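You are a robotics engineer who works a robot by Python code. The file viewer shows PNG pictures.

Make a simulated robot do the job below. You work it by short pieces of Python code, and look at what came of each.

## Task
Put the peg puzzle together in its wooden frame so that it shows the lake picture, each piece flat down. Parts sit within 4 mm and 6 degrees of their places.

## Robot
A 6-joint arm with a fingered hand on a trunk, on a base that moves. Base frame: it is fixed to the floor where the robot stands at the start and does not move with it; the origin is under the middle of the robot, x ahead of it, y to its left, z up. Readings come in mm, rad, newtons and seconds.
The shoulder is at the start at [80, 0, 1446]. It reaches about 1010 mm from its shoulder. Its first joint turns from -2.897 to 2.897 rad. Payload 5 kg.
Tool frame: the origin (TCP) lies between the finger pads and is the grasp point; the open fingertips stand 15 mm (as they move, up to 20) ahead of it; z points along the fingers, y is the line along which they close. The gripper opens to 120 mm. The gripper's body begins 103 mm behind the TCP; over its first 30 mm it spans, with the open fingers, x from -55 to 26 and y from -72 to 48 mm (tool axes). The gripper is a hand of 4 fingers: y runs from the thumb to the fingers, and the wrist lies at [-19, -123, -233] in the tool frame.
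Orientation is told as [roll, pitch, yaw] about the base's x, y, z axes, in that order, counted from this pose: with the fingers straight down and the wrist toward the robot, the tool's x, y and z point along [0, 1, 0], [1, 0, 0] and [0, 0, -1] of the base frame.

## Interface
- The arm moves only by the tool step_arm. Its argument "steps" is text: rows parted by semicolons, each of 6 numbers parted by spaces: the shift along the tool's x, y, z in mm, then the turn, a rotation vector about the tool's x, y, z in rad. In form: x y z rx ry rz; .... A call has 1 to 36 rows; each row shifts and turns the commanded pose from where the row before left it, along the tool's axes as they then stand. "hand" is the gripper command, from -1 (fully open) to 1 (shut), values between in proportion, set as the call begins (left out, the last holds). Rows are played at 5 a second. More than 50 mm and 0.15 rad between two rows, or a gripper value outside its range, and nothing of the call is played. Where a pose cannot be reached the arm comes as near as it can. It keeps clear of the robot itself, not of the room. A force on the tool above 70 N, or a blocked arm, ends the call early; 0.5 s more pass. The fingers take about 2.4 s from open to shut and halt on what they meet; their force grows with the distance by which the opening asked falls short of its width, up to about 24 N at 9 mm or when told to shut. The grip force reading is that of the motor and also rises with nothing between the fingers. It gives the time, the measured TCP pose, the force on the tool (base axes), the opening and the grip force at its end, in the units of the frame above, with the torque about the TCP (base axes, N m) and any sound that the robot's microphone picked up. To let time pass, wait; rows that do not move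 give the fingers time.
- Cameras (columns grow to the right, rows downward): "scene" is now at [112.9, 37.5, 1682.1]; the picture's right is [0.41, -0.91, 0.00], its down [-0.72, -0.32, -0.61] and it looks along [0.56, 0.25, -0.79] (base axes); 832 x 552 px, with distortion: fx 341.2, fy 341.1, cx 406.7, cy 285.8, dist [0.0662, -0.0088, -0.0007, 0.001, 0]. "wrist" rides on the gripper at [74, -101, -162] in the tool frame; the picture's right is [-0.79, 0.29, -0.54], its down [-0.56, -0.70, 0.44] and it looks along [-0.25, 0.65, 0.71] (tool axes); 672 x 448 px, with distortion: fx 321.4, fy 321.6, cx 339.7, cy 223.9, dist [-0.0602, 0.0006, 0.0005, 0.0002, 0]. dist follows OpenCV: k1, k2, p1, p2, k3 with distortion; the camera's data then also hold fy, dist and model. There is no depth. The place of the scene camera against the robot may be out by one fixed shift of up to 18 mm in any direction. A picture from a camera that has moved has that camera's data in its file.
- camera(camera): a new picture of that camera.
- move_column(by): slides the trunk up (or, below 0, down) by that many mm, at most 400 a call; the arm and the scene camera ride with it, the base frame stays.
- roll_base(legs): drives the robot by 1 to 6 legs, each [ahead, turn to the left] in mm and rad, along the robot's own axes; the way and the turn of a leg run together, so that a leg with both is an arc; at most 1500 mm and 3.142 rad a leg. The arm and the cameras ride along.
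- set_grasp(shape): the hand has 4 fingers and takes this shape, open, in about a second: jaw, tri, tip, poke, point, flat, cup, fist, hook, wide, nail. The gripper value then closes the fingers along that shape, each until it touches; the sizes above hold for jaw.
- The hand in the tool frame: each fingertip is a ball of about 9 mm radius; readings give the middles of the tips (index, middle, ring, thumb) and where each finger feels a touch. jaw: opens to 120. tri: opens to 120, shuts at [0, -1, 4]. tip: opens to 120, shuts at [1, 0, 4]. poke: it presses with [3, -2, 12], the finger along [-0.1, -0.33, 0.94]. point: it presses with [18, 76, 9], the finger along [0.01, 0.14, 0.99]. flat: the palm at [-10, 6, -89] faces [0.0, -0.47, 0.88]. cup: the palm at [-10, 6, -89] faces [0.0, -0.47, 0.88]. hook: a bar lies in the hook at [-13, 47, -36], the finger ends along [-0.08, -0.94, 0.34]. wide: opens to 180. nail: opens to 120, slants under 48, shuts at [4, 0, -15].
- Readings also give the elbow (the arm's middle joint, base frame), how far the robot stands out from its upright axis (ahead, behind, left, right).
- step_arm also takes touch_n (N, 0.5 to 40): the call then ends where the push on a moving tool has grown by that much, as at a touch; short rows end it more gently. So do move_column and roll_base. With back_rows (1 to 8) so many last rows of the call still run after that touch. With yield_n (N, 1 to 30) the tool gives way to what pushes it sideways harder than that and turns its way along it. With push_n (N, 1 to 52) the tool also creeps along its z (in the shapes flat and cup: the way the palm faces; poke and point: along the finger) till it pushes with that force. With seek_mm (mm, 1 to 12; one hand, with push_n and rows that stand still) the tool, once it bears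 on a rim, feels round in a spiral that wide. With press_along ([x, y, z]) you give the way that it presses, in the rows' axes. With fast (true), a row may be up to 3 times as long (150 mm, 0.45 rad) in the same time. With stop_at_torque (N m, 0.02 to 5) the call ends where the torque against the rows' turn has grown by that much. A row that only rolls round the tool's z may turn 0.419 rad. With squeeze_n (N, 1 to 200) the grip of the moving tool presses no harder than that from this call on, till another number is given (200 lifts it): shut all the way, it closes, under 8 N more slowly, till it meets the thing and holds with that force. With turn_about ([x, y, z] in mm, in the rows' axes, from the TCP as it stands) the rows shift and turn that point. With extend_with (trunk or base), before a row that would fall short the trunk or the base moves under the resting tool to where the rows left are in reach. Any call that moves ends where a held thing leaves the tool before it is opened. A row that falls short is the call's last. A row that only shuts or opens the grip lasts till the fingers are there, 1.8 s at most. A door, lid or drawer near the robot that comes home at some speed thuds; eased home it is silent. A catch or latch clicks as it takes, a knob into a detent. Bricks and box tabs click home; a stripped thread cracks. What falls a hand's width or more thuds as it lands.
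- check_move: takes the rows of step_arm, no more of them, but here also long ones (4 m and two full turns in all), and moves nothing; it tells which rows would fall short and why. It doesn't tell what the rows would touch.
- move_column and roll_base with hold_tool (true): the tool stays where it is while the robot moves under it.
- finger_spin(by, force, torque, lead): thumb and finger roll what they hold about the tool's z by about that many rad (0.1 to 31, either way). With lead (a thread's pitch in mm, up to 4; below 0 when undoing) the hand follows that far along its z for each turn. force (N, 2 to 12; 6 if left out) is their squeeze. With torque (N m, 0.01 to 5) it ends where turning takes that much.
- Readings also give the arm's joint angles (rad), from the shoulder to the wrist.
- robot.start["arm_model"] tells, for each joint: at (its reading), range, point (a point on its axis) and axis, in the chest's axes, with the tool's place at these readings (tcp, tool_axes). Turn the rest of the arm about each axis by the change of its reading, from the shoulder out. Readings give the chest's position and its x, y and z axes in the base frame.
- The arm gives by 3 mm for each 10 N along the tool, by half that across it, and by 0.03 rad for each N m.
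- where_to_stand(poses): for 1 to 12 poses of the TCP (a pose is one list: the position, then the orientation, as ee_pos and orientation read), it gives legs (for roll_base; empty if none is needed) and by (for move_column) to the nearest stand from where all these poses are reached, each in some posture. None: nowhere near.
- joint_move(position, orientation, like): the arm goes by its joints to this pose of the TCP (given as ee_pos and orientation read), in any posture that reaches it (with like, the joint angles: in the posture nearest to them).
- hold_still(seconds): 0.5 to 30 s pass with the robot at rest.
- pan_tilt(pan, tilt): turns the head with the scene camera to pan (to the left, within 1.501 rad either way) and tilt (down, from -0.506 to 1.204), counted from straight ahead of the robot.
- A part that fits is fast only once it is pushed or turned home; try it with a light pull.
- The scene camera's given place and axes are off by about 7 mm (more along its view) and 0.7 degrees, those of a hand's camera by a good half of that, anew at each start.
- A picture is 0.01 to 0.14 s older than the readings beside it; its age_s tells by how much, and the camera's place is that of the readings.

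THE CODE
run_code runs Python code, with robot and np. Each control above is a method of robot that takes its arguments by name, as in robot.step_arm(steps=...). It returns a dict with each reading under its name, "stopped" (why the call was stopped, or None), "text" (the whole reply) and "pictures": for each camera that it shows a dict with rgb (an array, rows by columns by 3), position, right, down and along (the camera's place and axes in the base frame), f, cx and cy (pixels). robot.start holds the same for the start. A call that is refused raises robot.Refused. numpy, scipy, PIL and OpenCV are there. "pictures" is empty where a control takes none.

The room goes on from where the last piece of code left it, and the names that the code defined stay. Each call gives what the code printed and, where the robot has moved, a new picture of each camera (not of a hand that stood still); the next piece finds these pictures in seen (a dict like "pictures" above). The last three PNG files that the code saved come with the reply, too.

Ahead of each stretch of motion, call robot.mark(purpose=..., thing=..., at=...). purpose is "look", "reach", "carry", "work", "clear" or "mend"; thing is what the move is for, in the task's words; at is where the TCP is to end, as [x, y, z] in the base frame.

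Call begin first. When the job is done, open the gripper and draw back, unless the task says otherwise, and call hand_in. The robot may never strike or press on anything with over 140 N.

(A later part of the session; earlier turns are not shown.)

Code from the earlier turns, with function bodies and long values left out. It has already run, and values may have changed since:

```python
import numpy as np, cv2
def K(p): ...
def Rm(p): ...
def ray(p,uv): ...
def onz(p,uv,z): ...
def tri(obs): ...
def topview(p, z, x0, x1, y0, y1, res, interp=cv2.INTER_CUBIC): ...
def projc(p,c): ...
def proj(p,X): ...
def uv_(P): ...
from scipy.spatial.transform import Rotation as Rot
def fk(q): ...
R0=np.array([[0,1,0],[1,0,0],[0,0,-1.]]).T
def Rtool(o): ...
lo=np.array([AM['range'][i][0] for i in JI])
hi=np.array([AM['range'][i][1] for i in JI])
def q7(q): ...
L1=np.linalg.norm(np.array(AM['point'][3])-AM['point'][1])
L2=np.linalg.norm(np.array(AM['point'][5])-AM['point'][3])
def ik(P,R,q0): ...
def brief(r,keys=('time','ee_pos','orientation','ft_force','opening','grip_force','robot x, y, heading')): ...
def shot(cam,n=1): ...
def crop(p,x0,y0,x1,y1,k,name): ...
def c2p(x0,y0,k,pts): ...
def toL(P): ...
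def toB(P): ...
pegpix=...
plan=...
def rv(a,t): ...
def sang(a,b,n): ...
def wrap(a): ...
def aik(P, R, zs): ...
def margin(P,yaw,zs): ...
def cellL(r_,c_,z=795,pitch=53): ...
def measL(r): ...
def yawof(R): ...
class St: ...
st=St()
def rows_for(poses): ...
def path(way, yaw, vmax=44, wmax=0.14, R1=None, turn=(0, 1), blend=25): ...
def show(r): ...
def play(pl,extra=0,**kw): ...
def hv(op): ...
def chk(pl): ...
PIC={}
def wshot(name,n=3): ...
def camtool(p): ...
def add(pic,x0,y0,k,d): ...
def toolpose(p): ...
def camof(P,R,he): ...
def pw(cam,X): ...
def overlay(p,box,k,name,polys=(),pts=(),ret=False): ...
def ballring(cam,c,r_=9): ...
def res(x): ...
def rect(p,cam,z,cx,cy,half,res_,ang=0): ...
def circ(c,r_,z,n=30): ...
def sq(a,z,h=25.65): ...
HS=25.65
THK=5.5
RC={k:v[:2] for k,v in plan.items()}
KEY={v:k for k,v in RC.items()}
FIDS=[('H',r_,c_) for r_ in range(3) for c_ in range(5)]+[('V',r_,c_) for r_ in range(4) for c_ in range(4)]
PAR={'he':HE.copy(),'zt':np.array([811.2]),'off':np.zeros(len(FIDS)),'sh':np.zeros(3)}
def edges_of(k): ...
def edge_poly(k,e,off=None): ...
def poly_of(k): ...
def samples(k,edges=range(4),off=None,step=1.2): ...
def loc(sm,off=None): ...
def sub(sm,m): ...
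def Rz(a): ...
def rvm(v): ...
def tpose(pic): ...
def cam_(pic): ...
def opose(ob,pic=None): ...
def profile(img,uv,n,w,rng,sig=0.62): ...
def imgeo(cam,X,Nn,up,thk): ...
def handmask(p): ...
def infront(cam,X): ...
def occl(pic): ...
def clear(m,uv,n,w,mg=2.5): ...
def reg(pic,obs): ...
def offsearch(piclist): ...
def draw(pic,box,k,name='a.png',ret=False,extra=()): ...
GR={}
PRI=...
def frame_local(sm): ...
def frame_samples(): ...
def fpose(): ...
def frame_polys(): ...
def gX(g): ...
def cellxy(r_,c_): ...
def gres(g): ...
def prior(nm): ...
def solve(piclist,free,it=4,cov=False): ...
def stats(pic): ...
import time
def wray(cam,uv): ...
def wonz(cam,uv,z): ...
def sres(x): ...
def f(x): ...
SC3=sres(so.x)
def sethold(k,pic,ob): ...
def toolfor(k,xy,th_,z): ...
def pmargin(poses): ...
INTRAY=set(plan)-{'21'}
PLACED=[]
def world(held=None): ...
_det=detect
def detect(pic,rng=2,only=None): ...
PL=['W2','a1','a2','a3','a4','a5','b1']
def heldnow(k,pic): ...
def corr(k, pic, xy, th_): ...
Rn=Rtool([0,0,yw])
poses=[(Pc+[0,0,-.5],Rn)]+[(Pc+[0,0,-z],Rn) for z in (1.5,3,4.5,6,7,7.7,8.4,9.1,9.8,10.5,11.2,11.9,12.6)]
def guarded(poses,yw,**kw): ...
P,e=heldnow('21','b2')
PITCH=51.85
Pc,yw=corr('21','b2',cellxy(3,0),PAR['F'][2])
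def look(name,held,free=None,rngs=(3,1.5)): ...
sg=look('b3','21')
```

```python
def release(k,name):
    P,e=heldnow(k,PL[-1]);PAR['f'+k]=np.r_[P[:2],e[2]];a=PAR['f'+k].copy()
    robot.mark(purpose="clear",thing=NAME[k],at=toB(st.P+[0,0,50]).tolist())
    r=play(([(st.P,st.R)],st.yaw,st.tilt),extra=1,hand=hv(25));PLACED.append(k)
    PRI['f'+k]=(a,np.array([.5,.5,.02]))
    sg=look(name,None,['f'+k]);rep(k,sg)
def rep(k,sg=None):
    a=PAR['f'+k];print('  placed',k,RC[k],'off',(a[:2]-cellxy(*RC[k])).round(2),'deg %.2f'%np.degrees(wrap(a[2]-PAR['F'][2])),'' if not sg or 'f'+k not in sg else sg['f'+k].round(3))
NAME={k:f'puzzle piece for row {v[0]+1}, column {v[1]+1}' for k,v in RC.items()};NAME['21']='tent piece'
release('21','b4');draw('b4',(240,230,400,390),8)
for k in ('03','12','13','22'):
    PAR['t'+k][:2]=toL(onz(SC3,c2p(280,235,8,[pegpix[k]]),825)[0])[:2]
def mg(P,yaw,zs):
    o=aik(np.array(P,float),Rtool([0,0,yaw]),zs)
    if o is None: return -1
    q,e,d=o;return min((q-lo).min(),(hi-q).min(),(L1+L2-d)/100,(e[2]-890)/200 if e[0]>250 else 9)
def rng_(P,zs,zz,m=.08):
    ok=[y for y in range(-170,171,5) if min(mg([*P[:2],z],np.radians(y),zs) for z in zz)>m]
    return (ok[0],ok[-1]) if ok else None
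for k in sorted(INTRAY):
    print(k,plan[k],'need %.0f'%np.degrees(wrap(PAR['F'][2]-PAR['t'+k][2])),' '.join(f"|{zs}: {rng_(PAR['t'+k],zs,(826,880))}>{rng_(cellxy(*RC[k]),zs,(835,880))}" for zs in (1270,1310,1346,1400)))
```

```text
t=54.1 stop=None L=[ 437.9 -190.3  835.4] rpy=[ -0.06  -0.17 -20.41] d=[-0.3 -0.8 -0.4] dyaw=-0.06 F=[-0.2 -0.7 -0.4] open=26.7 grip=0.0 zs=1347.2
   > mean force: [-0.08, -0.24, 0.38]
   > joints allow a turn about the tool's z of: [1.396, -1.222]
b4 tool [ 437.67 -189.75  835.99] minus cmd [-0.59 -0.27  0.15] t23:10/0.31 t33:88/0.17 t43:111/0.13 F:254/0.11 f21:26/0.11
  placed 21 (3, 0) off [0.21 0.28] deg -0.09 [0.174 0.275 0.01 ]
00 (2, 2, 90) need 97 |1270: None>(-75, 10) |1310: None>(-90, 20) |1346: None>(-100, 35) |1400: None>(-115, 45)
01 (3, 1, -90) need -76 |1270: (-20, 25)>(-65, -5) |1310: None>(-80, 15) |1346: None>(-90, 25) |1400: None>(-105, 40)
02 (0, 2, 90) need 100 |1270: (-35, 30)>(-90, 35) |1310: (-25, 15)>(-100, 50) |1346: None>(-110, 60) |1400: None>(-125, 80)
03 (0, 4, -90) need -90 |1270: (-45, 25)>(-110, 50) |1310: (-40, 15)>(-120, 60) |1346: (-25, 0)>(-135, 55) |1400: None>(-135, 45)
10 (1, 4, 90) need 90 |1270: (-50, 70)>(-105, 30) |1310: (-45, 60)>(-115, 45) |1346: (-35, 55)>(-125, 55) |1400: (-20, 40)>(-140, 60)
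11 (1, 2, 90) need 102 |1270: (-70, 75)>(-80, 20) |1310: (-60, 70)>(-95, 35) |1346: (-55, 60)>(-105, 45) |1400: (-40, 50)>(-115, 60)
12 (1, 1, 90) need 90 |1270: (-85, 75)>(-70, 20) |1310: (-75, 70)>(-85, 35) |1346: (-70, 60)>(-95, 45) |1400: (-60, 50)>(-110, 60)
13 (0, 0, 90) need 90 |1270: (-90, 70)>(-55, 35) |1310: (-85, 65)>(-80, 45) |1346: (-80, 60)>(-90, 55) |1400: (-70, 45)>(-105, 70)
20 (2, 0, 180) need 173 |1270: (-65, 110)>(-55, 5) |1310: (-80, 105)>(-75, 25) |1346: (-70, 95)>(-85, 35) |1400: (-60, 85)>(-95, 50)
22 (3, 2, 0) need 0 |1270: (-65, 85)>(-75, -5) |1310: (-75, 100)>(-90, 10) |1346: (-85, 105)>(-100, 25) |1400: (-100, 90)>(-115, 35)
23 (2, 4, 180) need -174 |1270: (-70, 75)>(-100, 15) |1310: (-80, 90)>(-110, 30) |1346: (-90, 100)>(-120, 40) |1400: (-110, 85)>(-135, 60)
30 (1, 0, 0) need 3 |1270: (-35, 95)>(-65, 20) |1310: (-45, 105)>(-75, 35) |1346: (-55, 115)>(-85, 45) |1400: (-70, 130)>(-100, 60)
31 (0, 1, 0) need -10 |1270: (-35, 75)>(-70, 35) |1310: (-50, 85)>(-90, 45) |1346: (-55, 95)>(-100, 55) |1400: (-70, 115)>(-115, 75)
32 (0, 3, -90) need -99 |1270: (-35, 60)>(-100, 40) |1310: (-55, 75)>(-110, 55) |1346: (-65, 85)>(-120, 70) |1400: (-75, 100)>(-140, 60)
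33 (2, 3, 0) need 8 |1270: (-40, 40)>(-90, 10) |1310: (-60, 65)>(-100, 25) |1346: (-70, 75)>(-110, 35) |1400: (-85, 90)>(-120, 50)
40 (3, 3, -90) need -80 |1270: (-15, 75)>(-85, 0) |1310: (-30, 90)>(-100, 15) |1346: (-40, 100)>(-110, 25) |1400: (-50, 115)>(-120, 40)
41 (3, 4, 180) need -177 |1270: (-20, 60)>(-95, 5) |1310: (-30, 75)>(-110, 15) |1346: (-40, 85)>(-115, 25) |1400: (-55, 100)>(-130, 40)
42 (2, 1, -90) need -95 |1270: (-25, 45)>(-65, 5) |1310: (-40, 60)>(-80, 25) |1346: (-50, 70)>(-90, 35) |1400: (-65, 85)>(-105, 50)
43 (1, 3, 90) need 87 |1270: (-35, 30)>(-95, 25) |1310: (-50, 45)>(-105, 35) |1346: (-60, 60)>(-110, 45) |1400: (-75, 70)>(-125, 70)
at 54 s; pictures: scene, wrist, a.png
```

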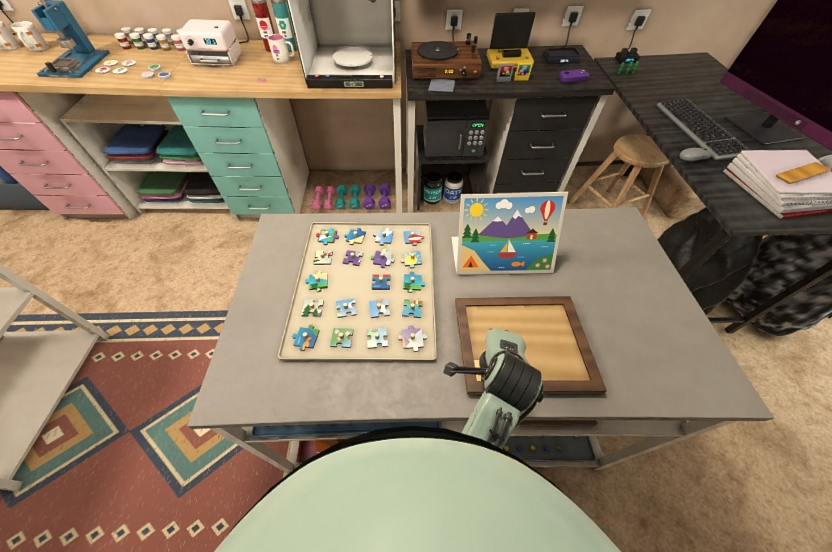

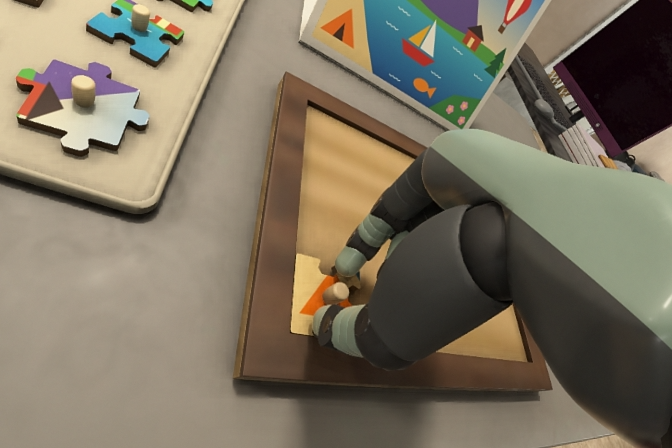

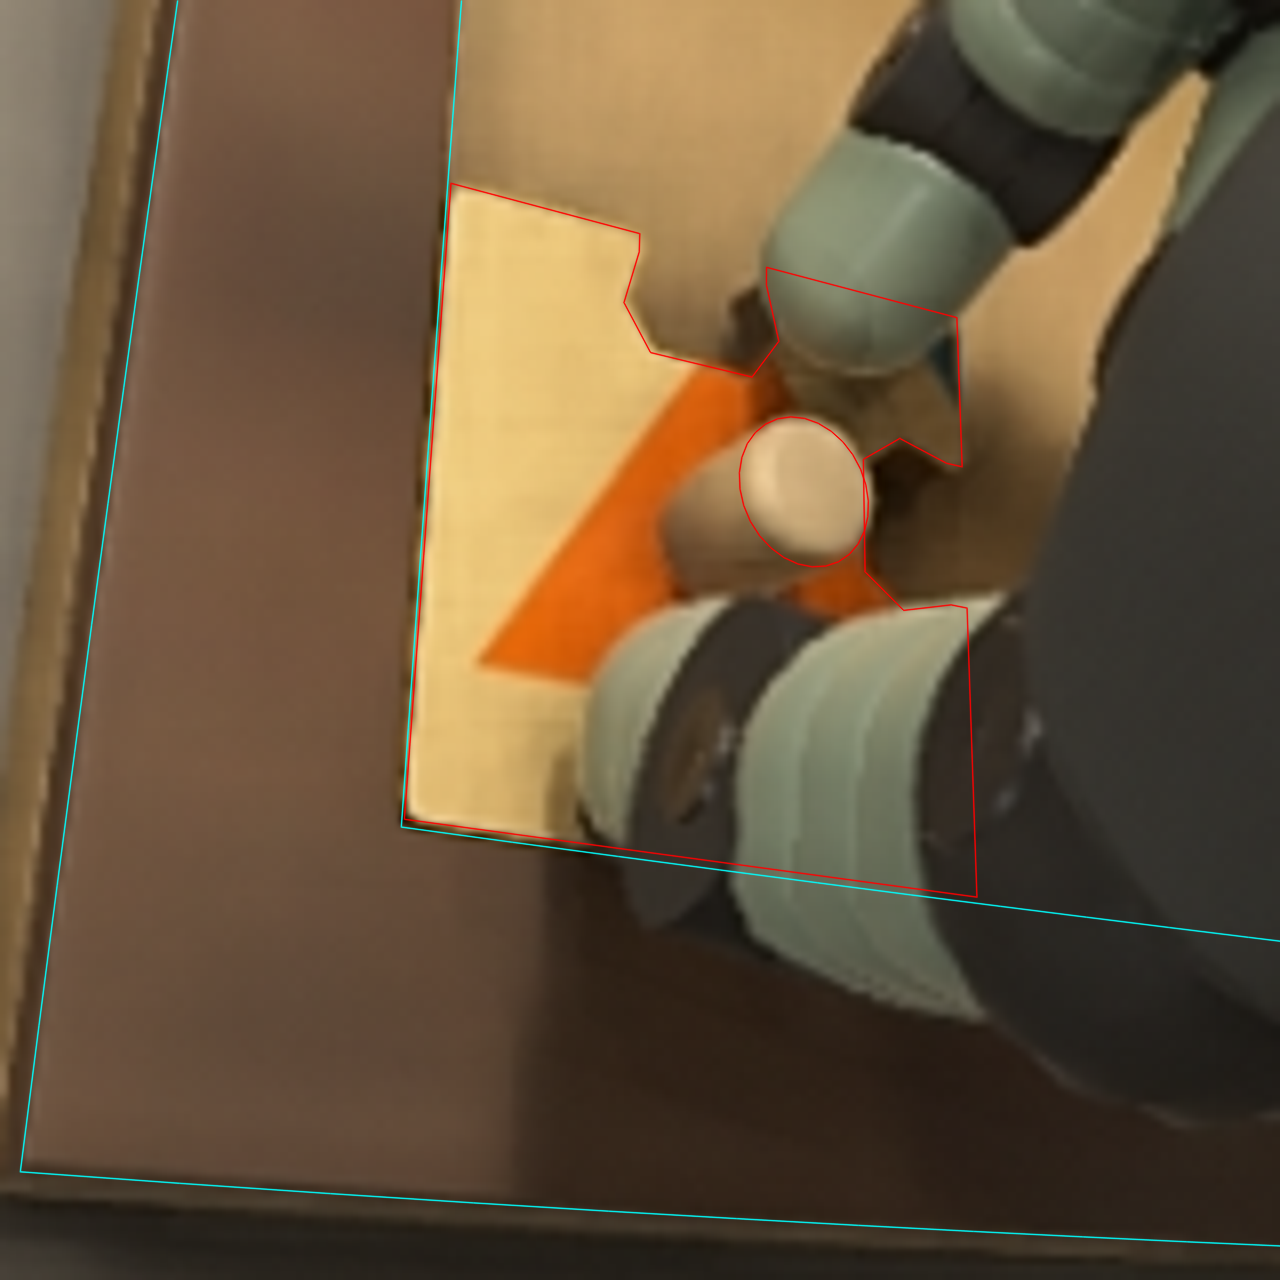

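```python
def RT(yaw,tau): return Rtool([0,0,yaw])@rvm([0,tau,0])
def mg(P,yaw,zs,tau=0):
    o=aik(np.array(P,float),RT(yaw,tau),zs)
    if o is None: return -1
    q,e,d=o;return min((q-lo).min(),(hi-q).min(),(L1+L2-d)/100,(e[2]-890)/200 if e[0]>250 else 9)
t0=time.time()
YS=np.arange(-150,151,5)
def table(k,zs,tau):
    need=wrap(PAR['F'][2]-PAR['t'+k][2]);best=(-9,0,0);a=PAR['t'+k];c=cellxy(*RC[k])
    for y in YS:
        m=min(mg([*a[:2],z],np.radians(y),zs,tau) for z in (826,865))
        if m<=best[0] or m<0: continue
        y2=wrap(np.radians(y)+need);m=min(m,*[mg([*c,z],y2,zs,tau) for z in (835,872)])
        if m>best[0]: best=(round(m,2),int(y),round(np.degrees(y2)))
    return best
for k in ('00','01','02','03','10','11','20','12','23','41','43'):
    for zs in (1270,1310,1346):
        print(k,zs,' '.join(f'{t}:{table(k,zs,np.radians(t))}'.replace('np.float64','') for t in (-20,-10,0,10,20,30)))
print(time.time()-t0)
```

```text
00 1270 -20:((-0.55), 30, 127) -10:(-9, 0, 0) 0:(-9, 0, 0) 10:((-0.39), -20, 77) 20:((-0.27), -45, 52) 30:((-0.17), -65, 32)
00 1310 -20:(-9, 0, 0) -10:(-9, 0, 0) 0:(-9, 0, 0) 10:(-9, 0, 0) 20:((-0.26), -35, 62) 30:((-0.17), -55, 42)
00 1346 -20:(-9, 0, 0) -10:(-9, 0, 0) 0:(-9, 0, 0) 10:(-9, 0, 0) 20:(-9, 0, 0) 30:((-0.15), -45, 52)
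01 1270 -20:((0.2), 40, -36) -10:((0.16), 30, -46) 0:((0.13), 15, -61) 10:((0.16), 0, -76) 20:((0.16), -20, -96) 30:((0.18), -35, -111)
01 1310 -20:((0.16), 40, -36) -10:((0.07), 20, -56) 0:((0.07), 0, -76) 10:((0.16), -15, -91) 20:((0.25), -25, -101) 30:((0.26), -40, -116)
01 1346 -20:((0.03), 35, -41) -10:(-9, 0, 0) 0:(-9, 0, 0) 10:((0.03), -15, -91) 20:((0.16), -30, -106) 30:((0.29), -35, -111)
02 1270 -20:((-0.11), -10, 90) -10:((-0.07), -25, 75) 0:((-0.04), -40, 60) 10:((0.03), -60, 40) 20:((0.09), -75, 25) 30:((0.13), -85, 15)
02 1310 -20:((-0.11), 0, 100) -10:((-0.06), -15, 85) 0:((0.01), -35, 65) 10:((0.05), -50, 50) 20:((0.1), -65, 35) 30:((0.15), -80, 20)
02 1346 -20:((-0.09), 10, 110) -10:((-0.07), 0, 100) 0:((0.0), -20, 80) 10:((0.08), -40, 60) 20:((0.14), -55, 45) 30:((0.13), -70, 30)
03 1270 -20:((0.29), 25, -65) -10:((0.28), 15, -75) 0:((0.25), 0, -90) 10:((0.22), -15, -105) 20:((0.2), -35, -125) 30:((0.46), -20, -110)
03 1310 -20:((0.35), 25, -65) -10:((0.25), 10, -80) 0:((0.25), -10, -100) 10:((0.3), -15, -105) 20:((0.33), -25, -115) 30:((0.45), -30, -120)
03 1346 -20:((0.21), 25, -65) -10:((0.12), 10, -80) 0:((0.12), -10, -100) 10:((0.2), -25, -115) 20:((0.33), -35, -125) 30:((0.42), -40, -130)
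10 1270 -20:((-0.01), -20, 70) -10:((0.02), -35, 55) 0:((0.05), -50, 40) 10:((0.09), -65, 25) 20:((0.15), -80, 10) 30:((0.16), -85, 5)
10 1310 -20:((-0.02), -10, 80) -10:((0.03), -25, 65) 0:((0.08), -45, 45) 10:((0.14), -60, 30) 20:((0.16), -70, 20) 30:((0.2), -80, 10)
10 1346 -20:((0.02), -5, 85) -10:((0.06), -20, 70) 0:((0.11), -35, 55) 10:((0.16), -50, 40) 20:((0.21), -65, 25) 30:((0.09), -80, 10)
11 1270 -20:((-0.02), -35, 67) -10:((-0.0), -50, 52) 0:((0.05), -70, 32) 10:((0.08), -85, 17) 20:((0.11), -95, 7) 30:((0.13), -100, 2)
11 1310 -20:((0.01), -30, 72) -10:((0.03), -45, 57) 0:((0.07), -65, 37) 10:((0.11), -80, 22) 20:((0.15), -90, 12) 30:((0.16), -95, 7)
11 1346 -20:((0.03), -25, 77) -10:((0.06), -40, 62) 0:((0.09), -55, 47) 10:((0.13), -70, 32) 20:((0.15), -85, 17) 30:((0.18), -90, 12)
20 1270 -20:((0.09), 140, -47) -10:((0.06), 130, -57) 0:((0.03), 115, -72) 10:((-0.01), 95, -92) 20:((-0.04), 75, -112) 30:((-0.05), 60, -127)
20 1310 -20:((0.15), 135, -52) -10:((0.08), 120, -67) 0:((0.05), 105, -82) 10:((0.01), 90, -97) 20:((-0.01), 70, -117) 30:((-0.04), 55, -132)
20 1346 -20:((0.15), 130, -57) -10:((0.12), 115, -72) 0:((0.07), 100, -87) 10:((0.03), 80, -107) 20:((0.01), 65, -122) 30:((-0.03), 50, -137)
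12 1270 -20:((0.15), -45, 45) -10:((0.13), -60, 30) 0:((0.16), -80, 10) 10:((0.2), -95, -5) 20:((0.21), -100, -10) 30:((0.26), -105, -15)
12 1310 -20:((0.16), -35, 55) -10:((0.18), -55, 35) 0:((0.2), -70, 20) 10:((0.23), -85, 5) 20:((0.27), -95, -5) 30:((0.31), -105, -15)
12 1346 -20:((0.19), -30, 60) -10:((0.2), -45, 45) 0:((0.22), -65, 25) 10:((0.27), -80, 10) 20:((0.31), -90, 0) 30:((0.32), -95, -5)
23 1270 -20:((0.14), 95, -79) -10:((0.11), 85, -89) 0:((0.11), 75, -99) 10:((0.14), 65, -109) 20:((0.17), 55, -119) 30:((0.21), 45, -129)
23 1310 -20:((0.2), 95, -79) -10:((0.19), 85, -89) 0:((0.19), 75, -99) 10:((0.21), 65, -109) 20:((0.24), 55, -119) 30:((0.28), 40, -134)
23 1346 -20:((0.27), 95, -79) -10:((0.27), 85, -89) 0:((0.27), 75, -99) 10:((0.29), 65, -109) 20:((0.31), 50, -124) 30:((0.29), 35, -139)
41 1270 -20:((0.11), 95, -82) -10:((0.06), 85, -92) 0:((0.04), 70, -107) 10:((0.07), 60, -117) 20:((0.1), 50, -127) 30:((0.17), 40, -137)
41 1310 -20:((0.18), 95, -82) -10:((0.15), 85, -92) 0:((0.12), 75, -102) 10:((0.15), 60, -117) 20:((0.18), 50, -127) 30:((0.24), 40, -137)
41 1346 -20:((0.26), 95, -82) -10:((0.23), 85, -92) 0:((0.2), 75, -102) 10:((0.23), 60, -117) 20:((0.26), 50, -127) 30:((0.31), 40, -137)
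43 1270 -20:((0.07), -30, 57) -10:((0.03), -40, 47) 0:((0.04), -50, 37) 10:((0.05), -60, 27) 20:((0.1), -75, 12) 30:((0.15), -85, 2)
43 1310 -20:((0.14), -30, 57) -10:((0.12), -40, 47) 0:((0.11), -50, 37) 10:((0.15), -65, 22) 20:((0.17), -75, 12) 30:((0.21), -85, 2)
43 1346 -20:((0.21), -30, 57) -10:((0.19), -40, 47) 0:((0.19), -55, 32) 10:((0.22), -65, 22) 20:((0.25), -80, 7) 30:((0.29), -90, -3)
9.279655694961548
at 54 s; pictures: none, as the robot has not moved
```

```python
def travel(goal,yaw,tau=0.,zc=882,via=(),vmax=46,wmax=.143,up=20,down=24):
    a=st.P.copy();g=np.array(goal,float);pts=[a]
    if zc-a[2]>3: pts.append(np.r_[a[:2],zc])
    pts+=[np.array(v,float) for v in via]
    if zc-g[2]>3: pts.append(np.r_[g[:2],zc])
    pts.append(g);dense=[pts[0]]
    for i in range(1,len(pts)-1):
        p,b,c=pts[i-1:i+2];la,lb=np.linalg.norm(b-p),np.linalg.norm(c-b)
        ra=min(70,la*.45) if abs(b[2]-p[2])<.9*la else max(la-up,1);rb=min(70,lb*.45) if abs(c[2]-b[2])<.9*lb else max(lb-down,1)
        p0=b+(p-b)/la*ra;p2=b+(c-b)/lb*rb
        for t in np.linspace(0,1,16): dense.append((1-t)**2*p0+2*t*(1-t)*b+t*t*p2)
    dense=np.array(dense+[pts[-1]]);sl=np.r_[0,np.cumsum(np.linalg.norm(np.diff(dense,axis=0),axis=1)+1e-9)];Lt=sl[-1]
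    s_=np.linspace(0,Lt,1500);s0=min(up,Lt*.2) if zc-a[2]>3 else 0;s1=Lt-(min(down,Lt*.2) if zc-g[2]>3 else 0)
    u=np.clip((s_-s0)/(s1-s0),0,1);y0=st.yaw;t0_=st.tilt[1];ang=np.hypot(yaw-y0,tau-t0_)
    v=np.minimum(vmax,np.minimum(np.sqrt(36+2*12*s_),np.sqrt(6+2*7*(Lt-s_))))
    dt=np.maximum(np.diff(s_)/v[1:],np.diff(u)*ang/wmax);T=np.r_[0,np.cumsum(dt)];n=int(np.ceil(T[-1]));out=[]
    for t in np.arange(1,n+1)*T[-1]/n:
        s=np.interp(t,T,s_);b=np.interp(t,T,u)
        out.append((np.array([np.interp(s,sl,dense[:,i]) for i in range(3)]),RT(y0+(yaw-y0)*b,t0_+(tau-t0_)*b)))
    return out,yaw,(0,tau)
def go(pl,**kw):
    c=robot.check_move(steps=rows_for(pl[0][:36]));ok=c['text'].startswith('every row is in reach');print('rows',len(pl[0]),'margin %.2f'%pmargin(pl[0]),'' if ok else c['text'])
    if not ok: raise RuntimeError('not in reach')
    return play(pl,**kw)
def column(by):
    r=robot.move_column(by=by);st.P=st.P+[0,0,by];st.zs+=by;st.last=r;show(r);return r
TAU={}
def opose(ob,pic=None):
    a=PAR[ob]
    if ob[0]=='t': return np.array([a[0],a[1],PAR['zt'][0]]),Rz(a[2])
    if ob[0]=='f': return np.array([a[0],a[1],PAR['fz'][1]]),Rz(a[2])
    P,R=tpose(pic);Rl=R@rvm([0,-TAU.get(ob[1:3],0),0])@R0.T;return P+Rl@a[:3],Rl@rvm([a[3],a[4],0])@Rz(a[5])
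def sethold(k,pic,ob):
    P,R=tpose(pic);Rl=R@rvm([0,-TAU.get(k,0),0])@R0.T;Po,Ro=opose(ob);e=Rot.from_matrix(Rl.T@Ro).as_euler('XYZ')
    PAR['h'+k]=np.r_[Rl.T@(Po-P),e];PRI['h'+k]=(PAR['h'+k].copy(),np.array([.5,.7,.15,.02,.01,.05]));return PAR['h'+k]
GZ=827.3
def graspP(k,yaw,tau,z):
    # pinch point: 0.7 along tool x, -1.2 along tool y, 4.2 along tool z
    off=RT(yaw,tau)@np.array([.7,-1.2,4.2]);return np.r_[PAR['t'+k][:2]-off[:2],z-4.2-off[2]]
def gsolve(pl=None,it=2,extra=('he','zt','off','sh','fs','fz')):
    pl=pl or PL;obs_=sorted({g['ob'] for p_ in pl for g in GR[p_] if g['ob'][0] in 'tF'})
    saved={p_:GR[p_] for p_ in pl}
    for p_ in pl: GR[p_]=[g for g in GR[p_] if g['ob'][0] in 'tF']
    try: sg=solve(pl,['c'+p_ for p_ in pl]+obs_+list(extra),it=it)
    finally: GR.update(saved)
    print('he',PAR['he'][:3],np.degrees(PAR['he'][3:]),'+-',sg.get('he',np.zeros(6))[:3],'zt',PAR['zt'],'F',PAR['F'],PAR['fs'],PAR['fz'],sg.get('fz'));return sg
k='01';yw=np.radians(18);TAU[k]=0.
robot.mark(purpose="reach",thing=NAME[k],at=toB(graspP(k,yw,0,GZ)).tolist())
go(travel(graspP(k,yw,0,852+76),yw,zc=900,via=[(640,-10,925)]))
column(-76)
sg=look('c1',None,rngs=(4,2));draw('c1',(0,0,672,448),2)
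```

```text
rows 18 margin 0.20 
t=58.1 stop=None L=[890.3 151.8 929.4] rpy=[-0.    0.29 17.93] d=[-1.7 -0.9  1.4] dyaw=-0.07 F=[-0.1 -0.1  0.2] open=26.7 grip=0.1 zs=1347.2
   > joints allow a turn about the tool's z of: [0.873, -0.349]
t=59.5 stop=None L=[890.3 152.7 853.3] rpy=[ 0.06  0.   17.76] d=[-1.7  0.   1.3] dyaw=-0.24 F=[-0.3 -0.4  0.3] open=26.7 grip=0.2 zs=1271.2
c1 tool [890.6  151.64 853.42] minus cmd [-1.39 -1.05  1.42] t00:117/0.12 t01:79/0.11 t02:66/0.11 t10:109/0.09 t11:83/0.16
at 60 s; pictures: scene, wrist, a.png
```

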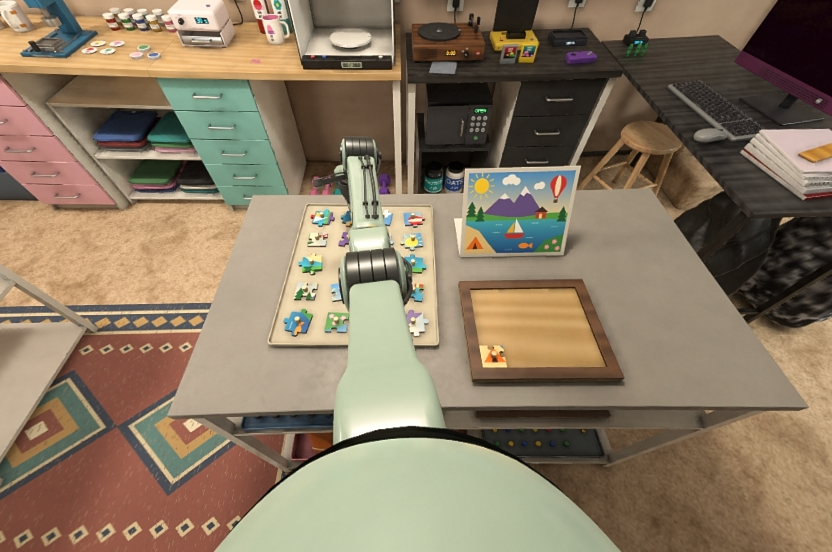

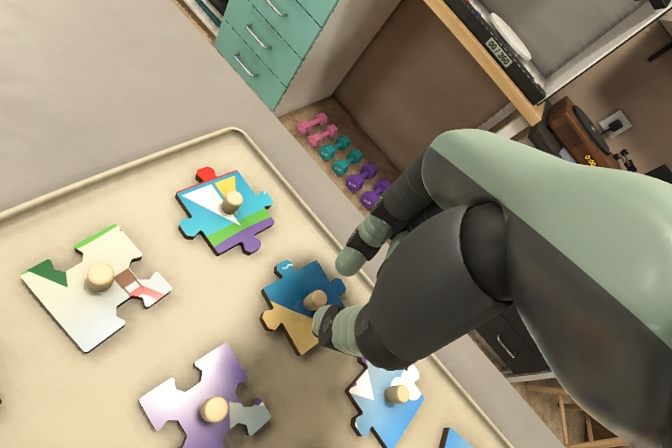

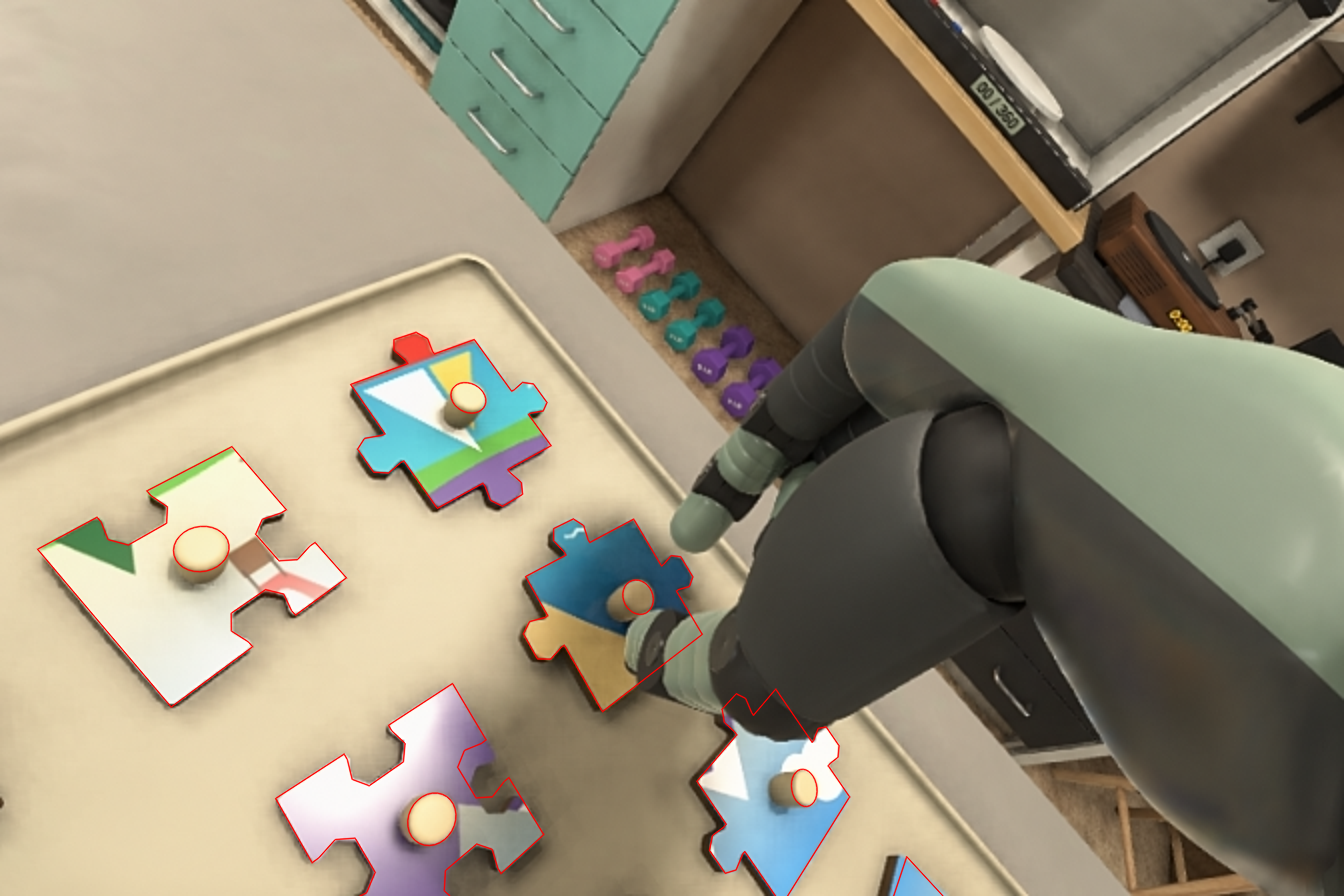

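```python
UNK={('V',1,0),('V',1,1),('V',3,2)}
def fixoffs(pl):
    offs,S,cnt=offsearch(pl)
    for f in list(UNK):
        i=FIDS.index(f)
        if cnt[i] and S[i].max()/cnt[i]>.6:
            PAR['off'][i]=offs[S[i].argmax()];UNK.discard(f);print('offset',f,PAR['off'][i],S[i].max()/cnt[i])
            for p_ in PL:
                if any(g['ob'][0]=='t' and (g['sm']['f']==i).any() for g in GR[p_]):
                    detect(p_,1.5,[g['ob'] for g in GR[p_] if g['ob'][0]=='t' and (g['sm']['f']==i).any()])
fixoffs(['c1']);detect('c1',1.5);sg=gsolve()
def descend_to_grasp(k,pic):
    tg=graspP(k,st.yaw,TAU[k],GZ);d=tg-tpose(pic)[0];print('corr',d.round(2));return st.P+d
tg=descend_to_grasp('01','c1')
play(path([tg+[0,0,14],tg+[0,0,.8]],st.yaw,vmax=9,blend=4),extra=1)
sg=look('c2',None);print('to go',graspP(k,st.yaw,0,GZ)-tpose('c2')[0])
```

```text
offset ('V', 1, 1) 6.0 0.8215735416894118
he [-0.438 -1.952  2.144] [0.092 0.379 0.342] +- [0.579 0.587 0.558] zt [810.695] F [ 514.234 -292.654    0.008] [103.941 129.982  24.508] [819.944 820.   ] [0.596 0.4  ]
corr [  1.13   1.43 -25.93]
t=60.7 stop=None L=[893.4 152.9 827.6] rpy=[ 0.11  0.06 17.76] d=[ 0.3 -1.3  0.7] dyaw=-0.24 F=[ 0.8  0.1 -0.2] open=26.7 grip=0.2 zs=1271.2
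   > joints allow a turn about the tool's z of: [0.698, -0.175]
c2 tool [892.23 153.03 827.42] minus cmd [-0.89 -1.09  0.55] t00:112/0.09 t01:54/0.10 t02:62/0.12 t10:110/0.08 t11:87/0.13
to go [-0.162  0.089 -0.121]
at 61 s; pictures: scene, wrist
```

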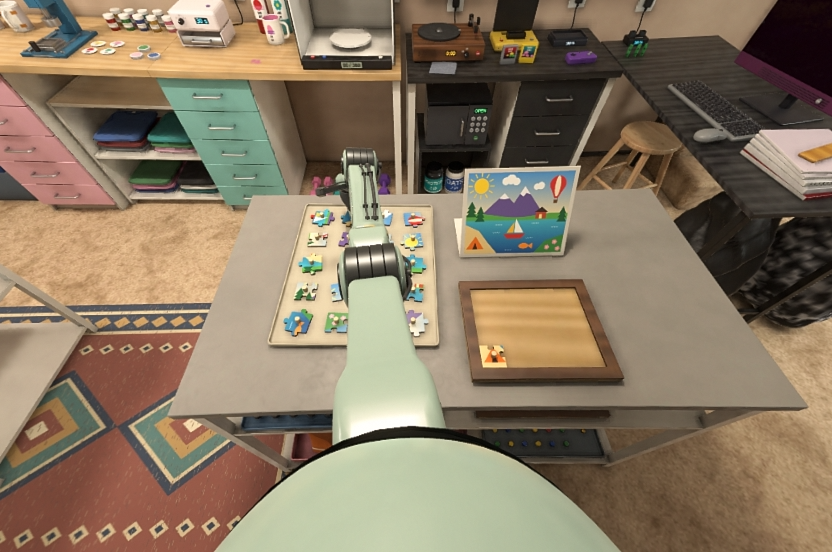

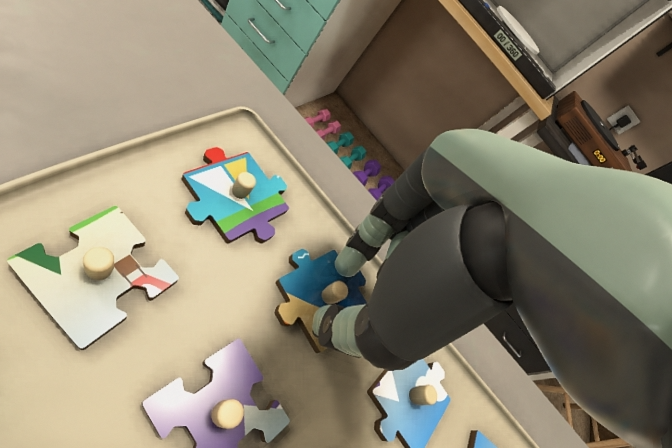

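```python
GZ=PAR['zt'][0]+16.15
def score(pic,ob):
    p=PIC[pic];cam=cam_(pic);P,R=opose(ob,pic);sm=samples(ob[1:3],step=2.5);X=loc(sm)@R.T+P
    uv,n,w=imgeo(cam,X,np.c_[sm['n'],np.zeros(len(X))]@R.T,R[:,2],THK);ok=clear(p['mask'],uv,n,w,1.5)
    if ok.sum()<5: return 0
    sc,(rs,tot,_)=profile(p['f32'],uv[ok],n[ok],w[ok],0);return np.clip((tot-rs)/(tot+1500),0,1).mean()
def coarse(pic,ob,angs,shifts):
    PIC[pic]['mask']=occl(pic)[0];a0=PAR[ob].copy();ia=5 if ob[0]=='h' else 2;best=(-1,None)
    for sh in shifts:
        for da in angs:
            a=a0.copy();a[:2]+=sh;a[ia]+=np.radians(da);PAR[ob]=a;s=score(pic,ob)
            if s>best[0]: best=(s,a)
    PAR[ob]=best[1];return best[0]
GRID=[(a,b) for a in (-1.2,0,1.2) for b in (-1.2,0,1.2)]
def grip(k,name,move=None):
    pl=path([st.P+(move if move is not None else 0)+np.array([0,0,1e-3])],st.yaw)
    play(pl,extra=2,hand=1.0,squeeze_n=12)
    INTRAY.discard(k);ob='t'+k+'b';PAR[ob]=PAR['t'+k].copy()
    wshot(name);reg(name,world()+[ob]);PL.append(name)
    oth=[o for o in world() if o!=ob];detect(name,3,oth);solve([name],['c'+name])
    s=coarse(name,ob,range(-12,13,2),GRID)
    for rng in (2.5,1.5):
        detect(name,rng);sg=solve([name],['c'+name,ob])
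    print(name,'score %.2f'%s,stats(name),'| moved',(PAR[ob][:2]-PAR['t'+k][:2]).round(2),'%.1f deg'%np.degrees(PAR[ob][2]-PAR['t'+k][2]),'in hand',sethold(k,name,ob),st.last['fingertips'][0],st.last['fingertips'][3])
grip('01','c3',np.array([-.1,.1,-.5]));draw('c3',(240,215,400,375),7)
```

```text
t=62.8 stop=None L=[892.8 153.6 826.4] rpy=[ 0.06  0.06 17.76] d=[-0.2 -0.6  0. ] dyaw=-0.24 F=[-0.6  0.9  0.9] open=9.1 grip=12.5 zs=1271.2
   > mean force: [-0.11, 0.07, -0.02]
   > touch: [[1.3, 5.2, 5.6], -, -, [0.3, -6.1, 2.9]]
   > joints allow a turn about the tool's z of: [0.698, -0.175]
c3 score 0.82 t00:113/0.10 t02:61/0.12 t10:110/0.08 t11:87/0.12 t01b:66/0.14 | moved [-0.24 -0.54] 6.9 deg in hand [ -1.411   0.144 -15.732  -0.001  -0.001   1.144] [1.9, 12.2, 4.4] [-1.2, -14.0, 3.5]
at 63 s; pictures: scene, wrist, a.png
```

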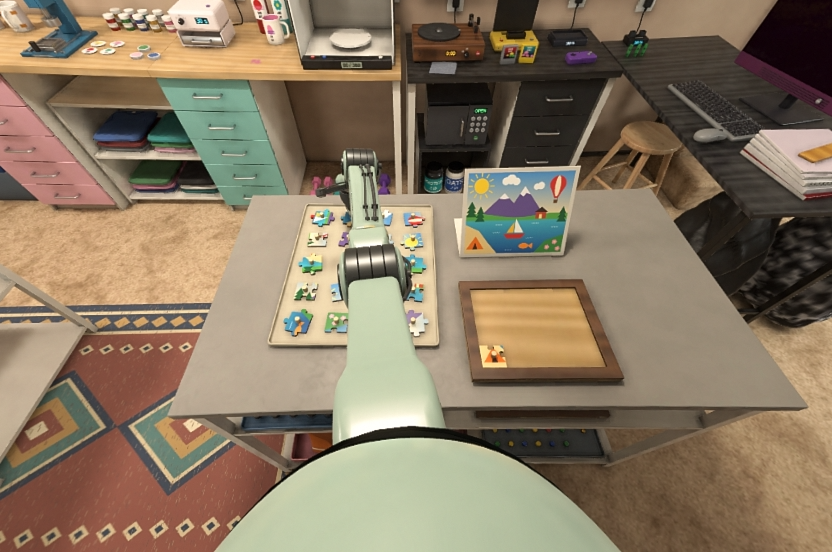

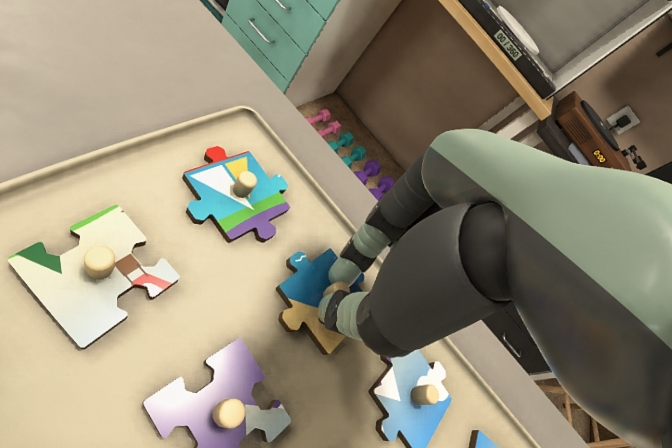

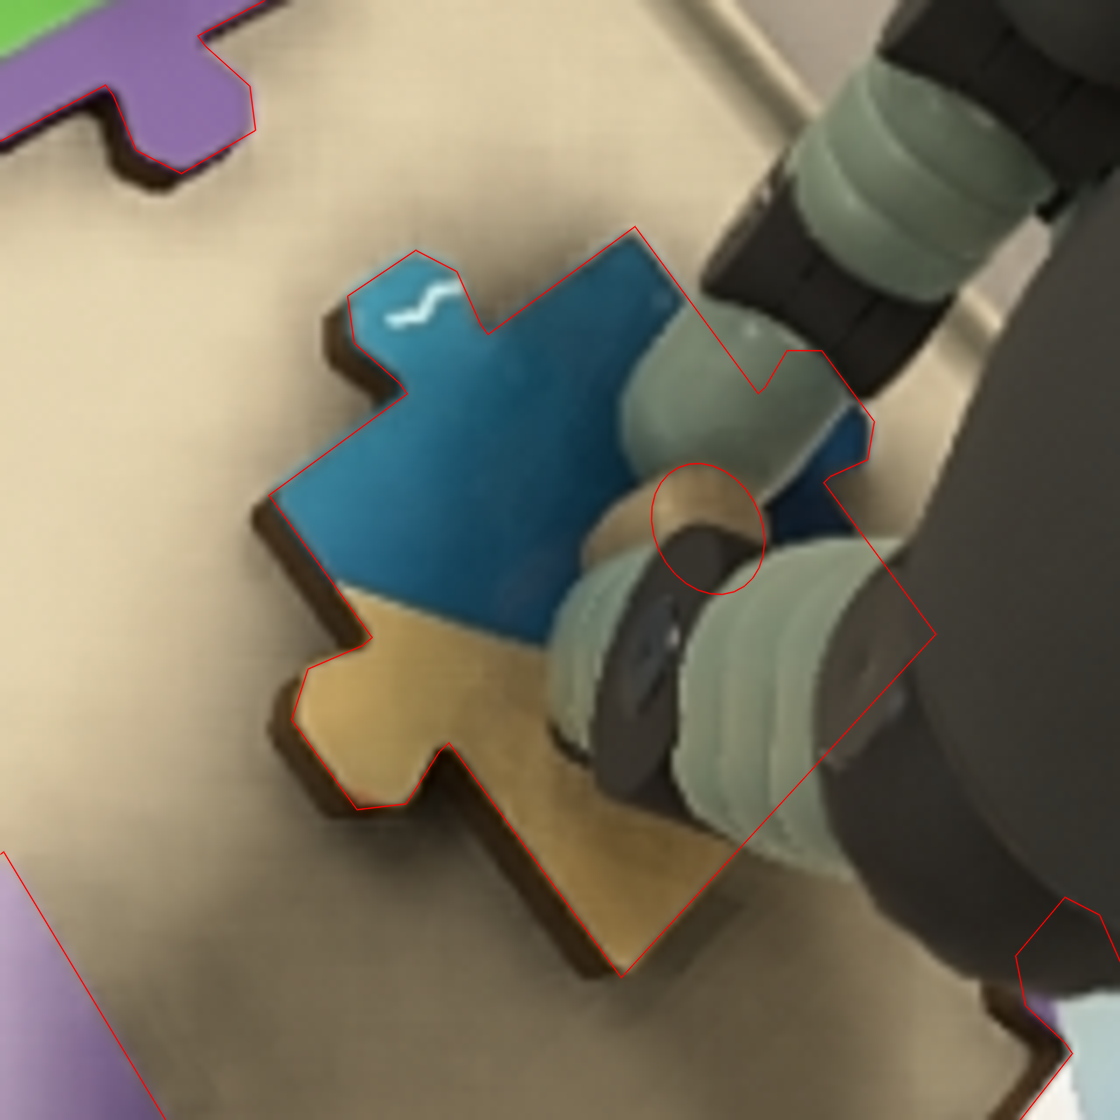

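```python
def hoverP(k,gap=3.5):
    a=PAR['h'+k];yaw=PAR['F'][2]-a[5];yaw=wrap(yaw)
    return np.r_[cellxy(*RC[k])-(Rz(yaw)@a[:3])[:2],PAR['fz'][1]+THK+gap-a[2]]+BIAS,yaw
BIAS=np.array([1.0,.5,-.5])
def hlook(name,k,free=None,search=False):
    wshot(name);reg(name,world(k));PL.append(name)
    if search:
        detect(name,3,[o for o in world() if o[0]!='f']);solve([name],['c'+name])
        coarse(name,'h'+k,np.arange(-6,6.1,1.5),[(0,0)])
    nb=['f'+KEY[n] for _,_,f,n in edges_of(k) if f and KEY[n] in PLACED] if free is None else free
    for rng in (3,1.5):
        detect(name,rng);sg=solve([name],['c'+name,'h'+k]+nb)
    P,e=heldnow(k,name)
    print(name,'tool-cmd',(tpose(name)[0]-st.P).round(2),stats(name))
    print('  piece z %.2f'%P[2],'tilt',np.degrees(e[:2]).round(2),'to cell',(P[:2]-cellxy(*RC[k])).round(2),'dth %.2f'%np.degrees(wrap(e[2]-PAR['F'][2])),'in hand change',(PAR['h'+k]-PRI['h'+k][0]).round(3))
    for o in nb: rep(o[1:],sg)
    return sg
Ph,yw=hoverP(k);robot.mark(purpose="carry",thing=NAME[k],at=toB(Ph-[0,0,9]).tolist())
column(76)
go(travel(Ph,yw,zc=st.P[2]))
sg=hlook('c4',k,search=True);draw('c4',(220,200,420,400),6)
```

```text
t=64.3 stop=None L=[892.7 152.8 903.5] rpy=[ 0.11  0.06 17.76] d=[-0.3 -1.5  1.1] dyaw=-0.24 F=[-0.2 -0.7  0.2] open=8.4 grip=12.1 zs=1348.2
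   > touch: [[2.4, 4.8, 5.1], -, -, [-0.1, -5.3, 3.2]]
rows 19 margin 0.22 
t=68.5 stop=None L=[ 436.9 -243.5  845. ] rpy=[  0.    -0.11 -65.16] d=[-0.6 -1.3  0.8] dyaw=-0.07 F=[ 0.1 -0.3 -0.5] open=8.9 grip=12.0 zs=1348.2
   > touch: [[1.0, 6.1, 5.2], -, -, [-0.2, -6.4, 2.2]]
   > joints allow a turn about the tool's z of: [0.698, -1.92]
c4 tool-cmd [-1.92 -0.84  0.61] F:341/0.13 f21:83/0.09 h01:101/0.12
  piece z 829.11 tilt [0.4  0.53] to cell [-0.6  -0.41] dth -4.65 in hand change [ 0.148  0.317  0.003  0.     0.016 -0.081]
  placed 21 (3, 0) off [-0.21  0.47] deg -0.36 [0.125 0.12  0.003]
at 68 s; pictures: scene, wrist, a.png
```

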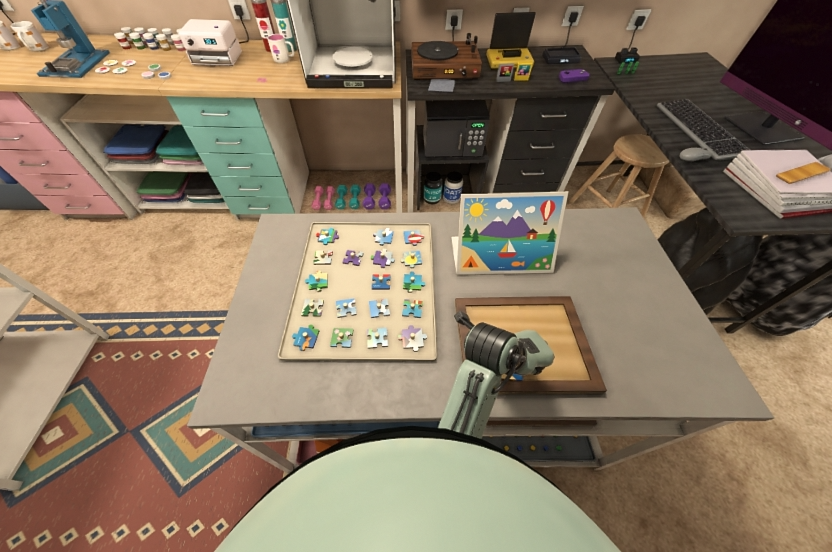

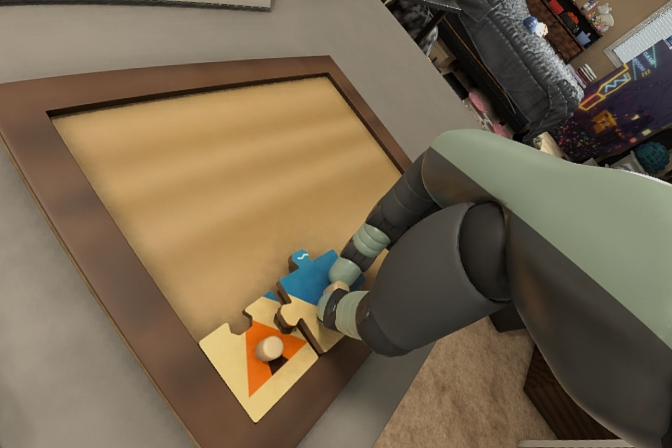

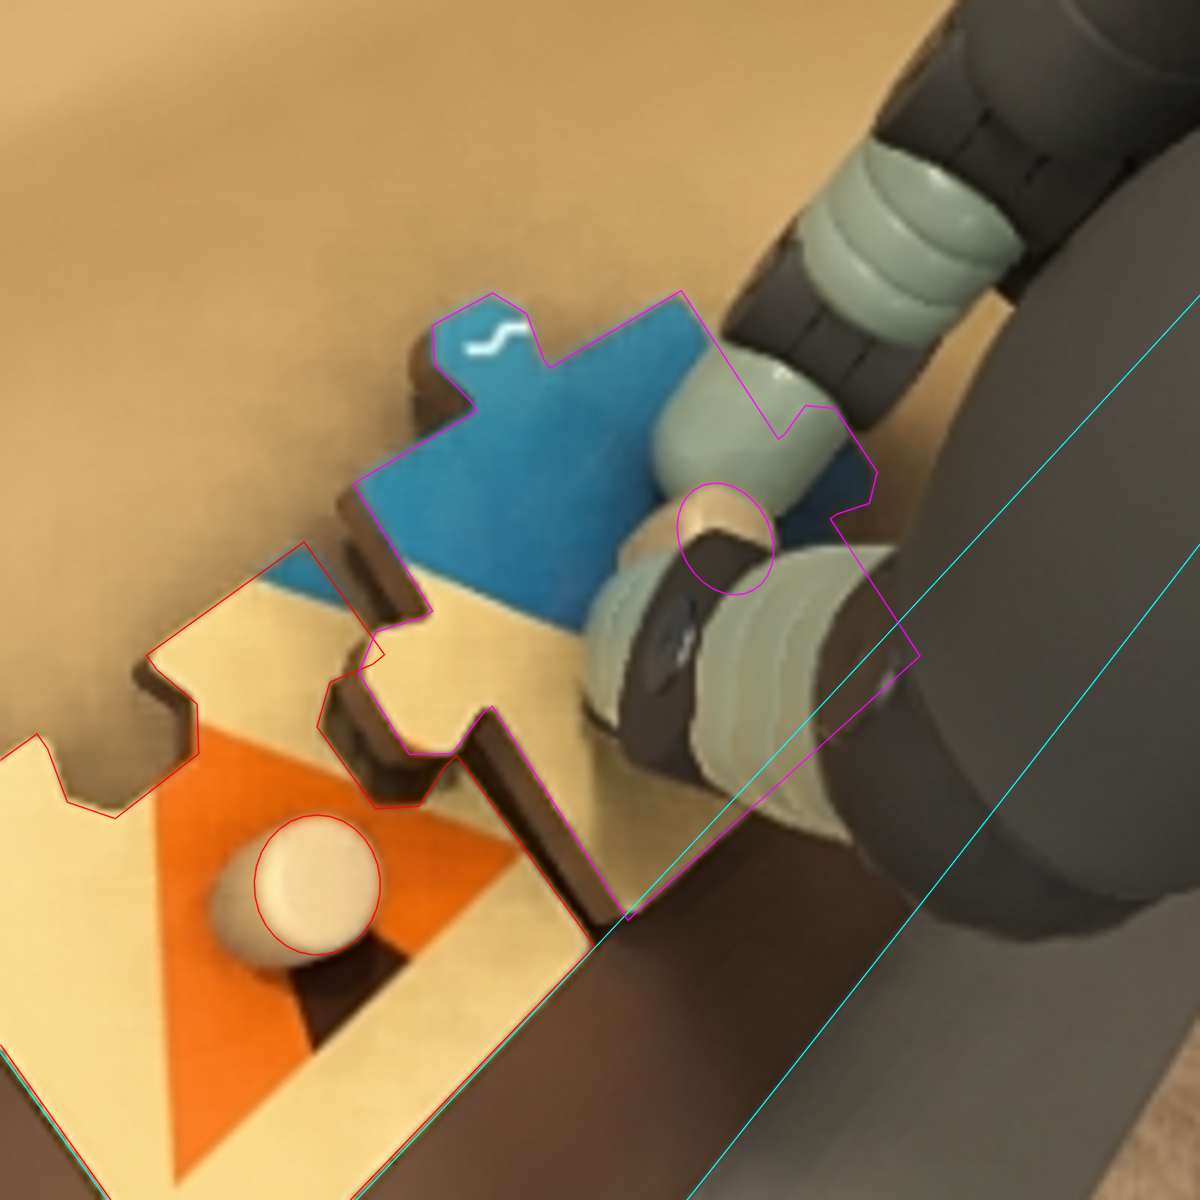

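```python
sg=gsolve();print(sg['fs'])
def refit(name,k):
    a=PAR['h'+k].copy();sethold(k,GRIPPIC[k],'t'+k+'b');PAR['h'+k]=a;PRI['h'+k][0][5]=a[5]
    nb=['f'+KEY[n] for _,_,f,n in edges_of(k) if f and KEY[n] in PLACED]
    sg=solve([name],['c'+name,'h'+k]+nb);P,e=heldnow(k,name)
    print('  piece z %.2f'%P[2],'tilt',np.degrees(e[:2]).round(2),'to cell',(P[:2]-cellxy(*RC[k])).round(2),'dth %.2f'%np.degrees(wrap(e[2]-PAR['F'][2])),(PAR['h'+k]-PRI['h'+k][0]).round(3))
    for o in nb: rep(o[1:],sg)
GRIPPIC={'01':'c3'};refit('c4','01')
from scipy.optimize import minimize
def delta(k,a): return np.r_[(Rz(-PAR['F'][2])[:2,:2]@(a[:2]-cellxy(*RC[k]))),wrap(a[2]-PAR['F'][2])]
def clearance(k,d):
    out=[];g=PITCH-2*(HS+PAR['sh'][0])+.1;r_,c_=RC[k]
    for e,(n,t,f,nb) in enumerate(edges_of(k)):
        if f is not None and KEY[nb] not in PLACED: continue
        q,_,_,_=edge_poly(k,e);sgn=np.sign(n[0]*t[1]-n[1]*t[0]);dd=np.diff(q,axis=0);N=sgn*np.c_[dd[:,1],-dd[:,0]];N/=np.linalg.norm(N,axis=1,keepdims=True)
        p=np.vstack([q[:-1],q[1:]]);N=np.vstack([N,N]);m=d[:2]+d[2]*np.c_[-p[:,1],p[:,0]]
        if f is None:
            ax=0 if n[0] else 1;gg=PAR['fs'][ax]-((2,2.5)[ax]*PITCH-(PITCH/2-HS-PAR['sh'][0]))+.1
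        else:
            dn=delta(KEY[nb],PAR['f'+KEY[nb]]);pn=p-np.array(n)*PITCH;m=m-(dn[:2]+dn[2]*np.c_[-pn[:,1],pn[:,0]]);gg=g
        out.append(gg-(m*N).sum(1))
    return np.concatenate(out)
def best_target(k,pull=.25):
    f=lambda x:(lambda d:.12*np.log(np.exp(-clearance(k,d)/.12).sum())+pull*(d[0]**2+d[1]**2+(26*d[2])**2))(x/[1,1,26])
    d=minimize(f,np.zeros(3),method='Nelder-Mead',options=dict(initial_simplex=np.vstack([np.zeros(3),.2*np.eye(3)]),xatol=.005,fatol=1e-4)).x/[1,1,26]
    print('  target off',d[:2].round(2),'%.2f deg'%np.degrees(d[2]),'play %.2f'%clearance(k,d).min())
    return cellxy(*RC[k])+Rz(PAR['F'][2])[:2,:2]@d[:2],PAR['F'][2]+d[2]
def playnow(k,pic):
    P,e=heldnow(k,pic);c=clearance(k,delta(k,np.r_[P[:2],e[2]])).min();print('  play now %.2f'%c);return c
xy,th_=best_target(k)
```

```text
he [-0.474 -1.709  2.164] [0.064 0.385 0.366] +- [0.409 0.409 0.556] zt [810.722] F [ 514.766 -292.631    0.008] [103.934 129.864  24.548] [819.968 820.   ] [0.588 0.4  ]
[0.102 0.194 0.051]
  piece z 829.11 tilt [0.44 0.54] to cell [-0.64 -0.54] dth -4.66 [ 0.144  0.315  0.006 -0.     0.016 -0.   ]
  placed 21 (3, 0) off [-0.27  0.32] deg -0.34 [0.125 0.12  0.003]
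  target off [-0.1  -0.01] 0.39 deg play 0.27
at 68 s; pictures: none, as the robot has not moved
```

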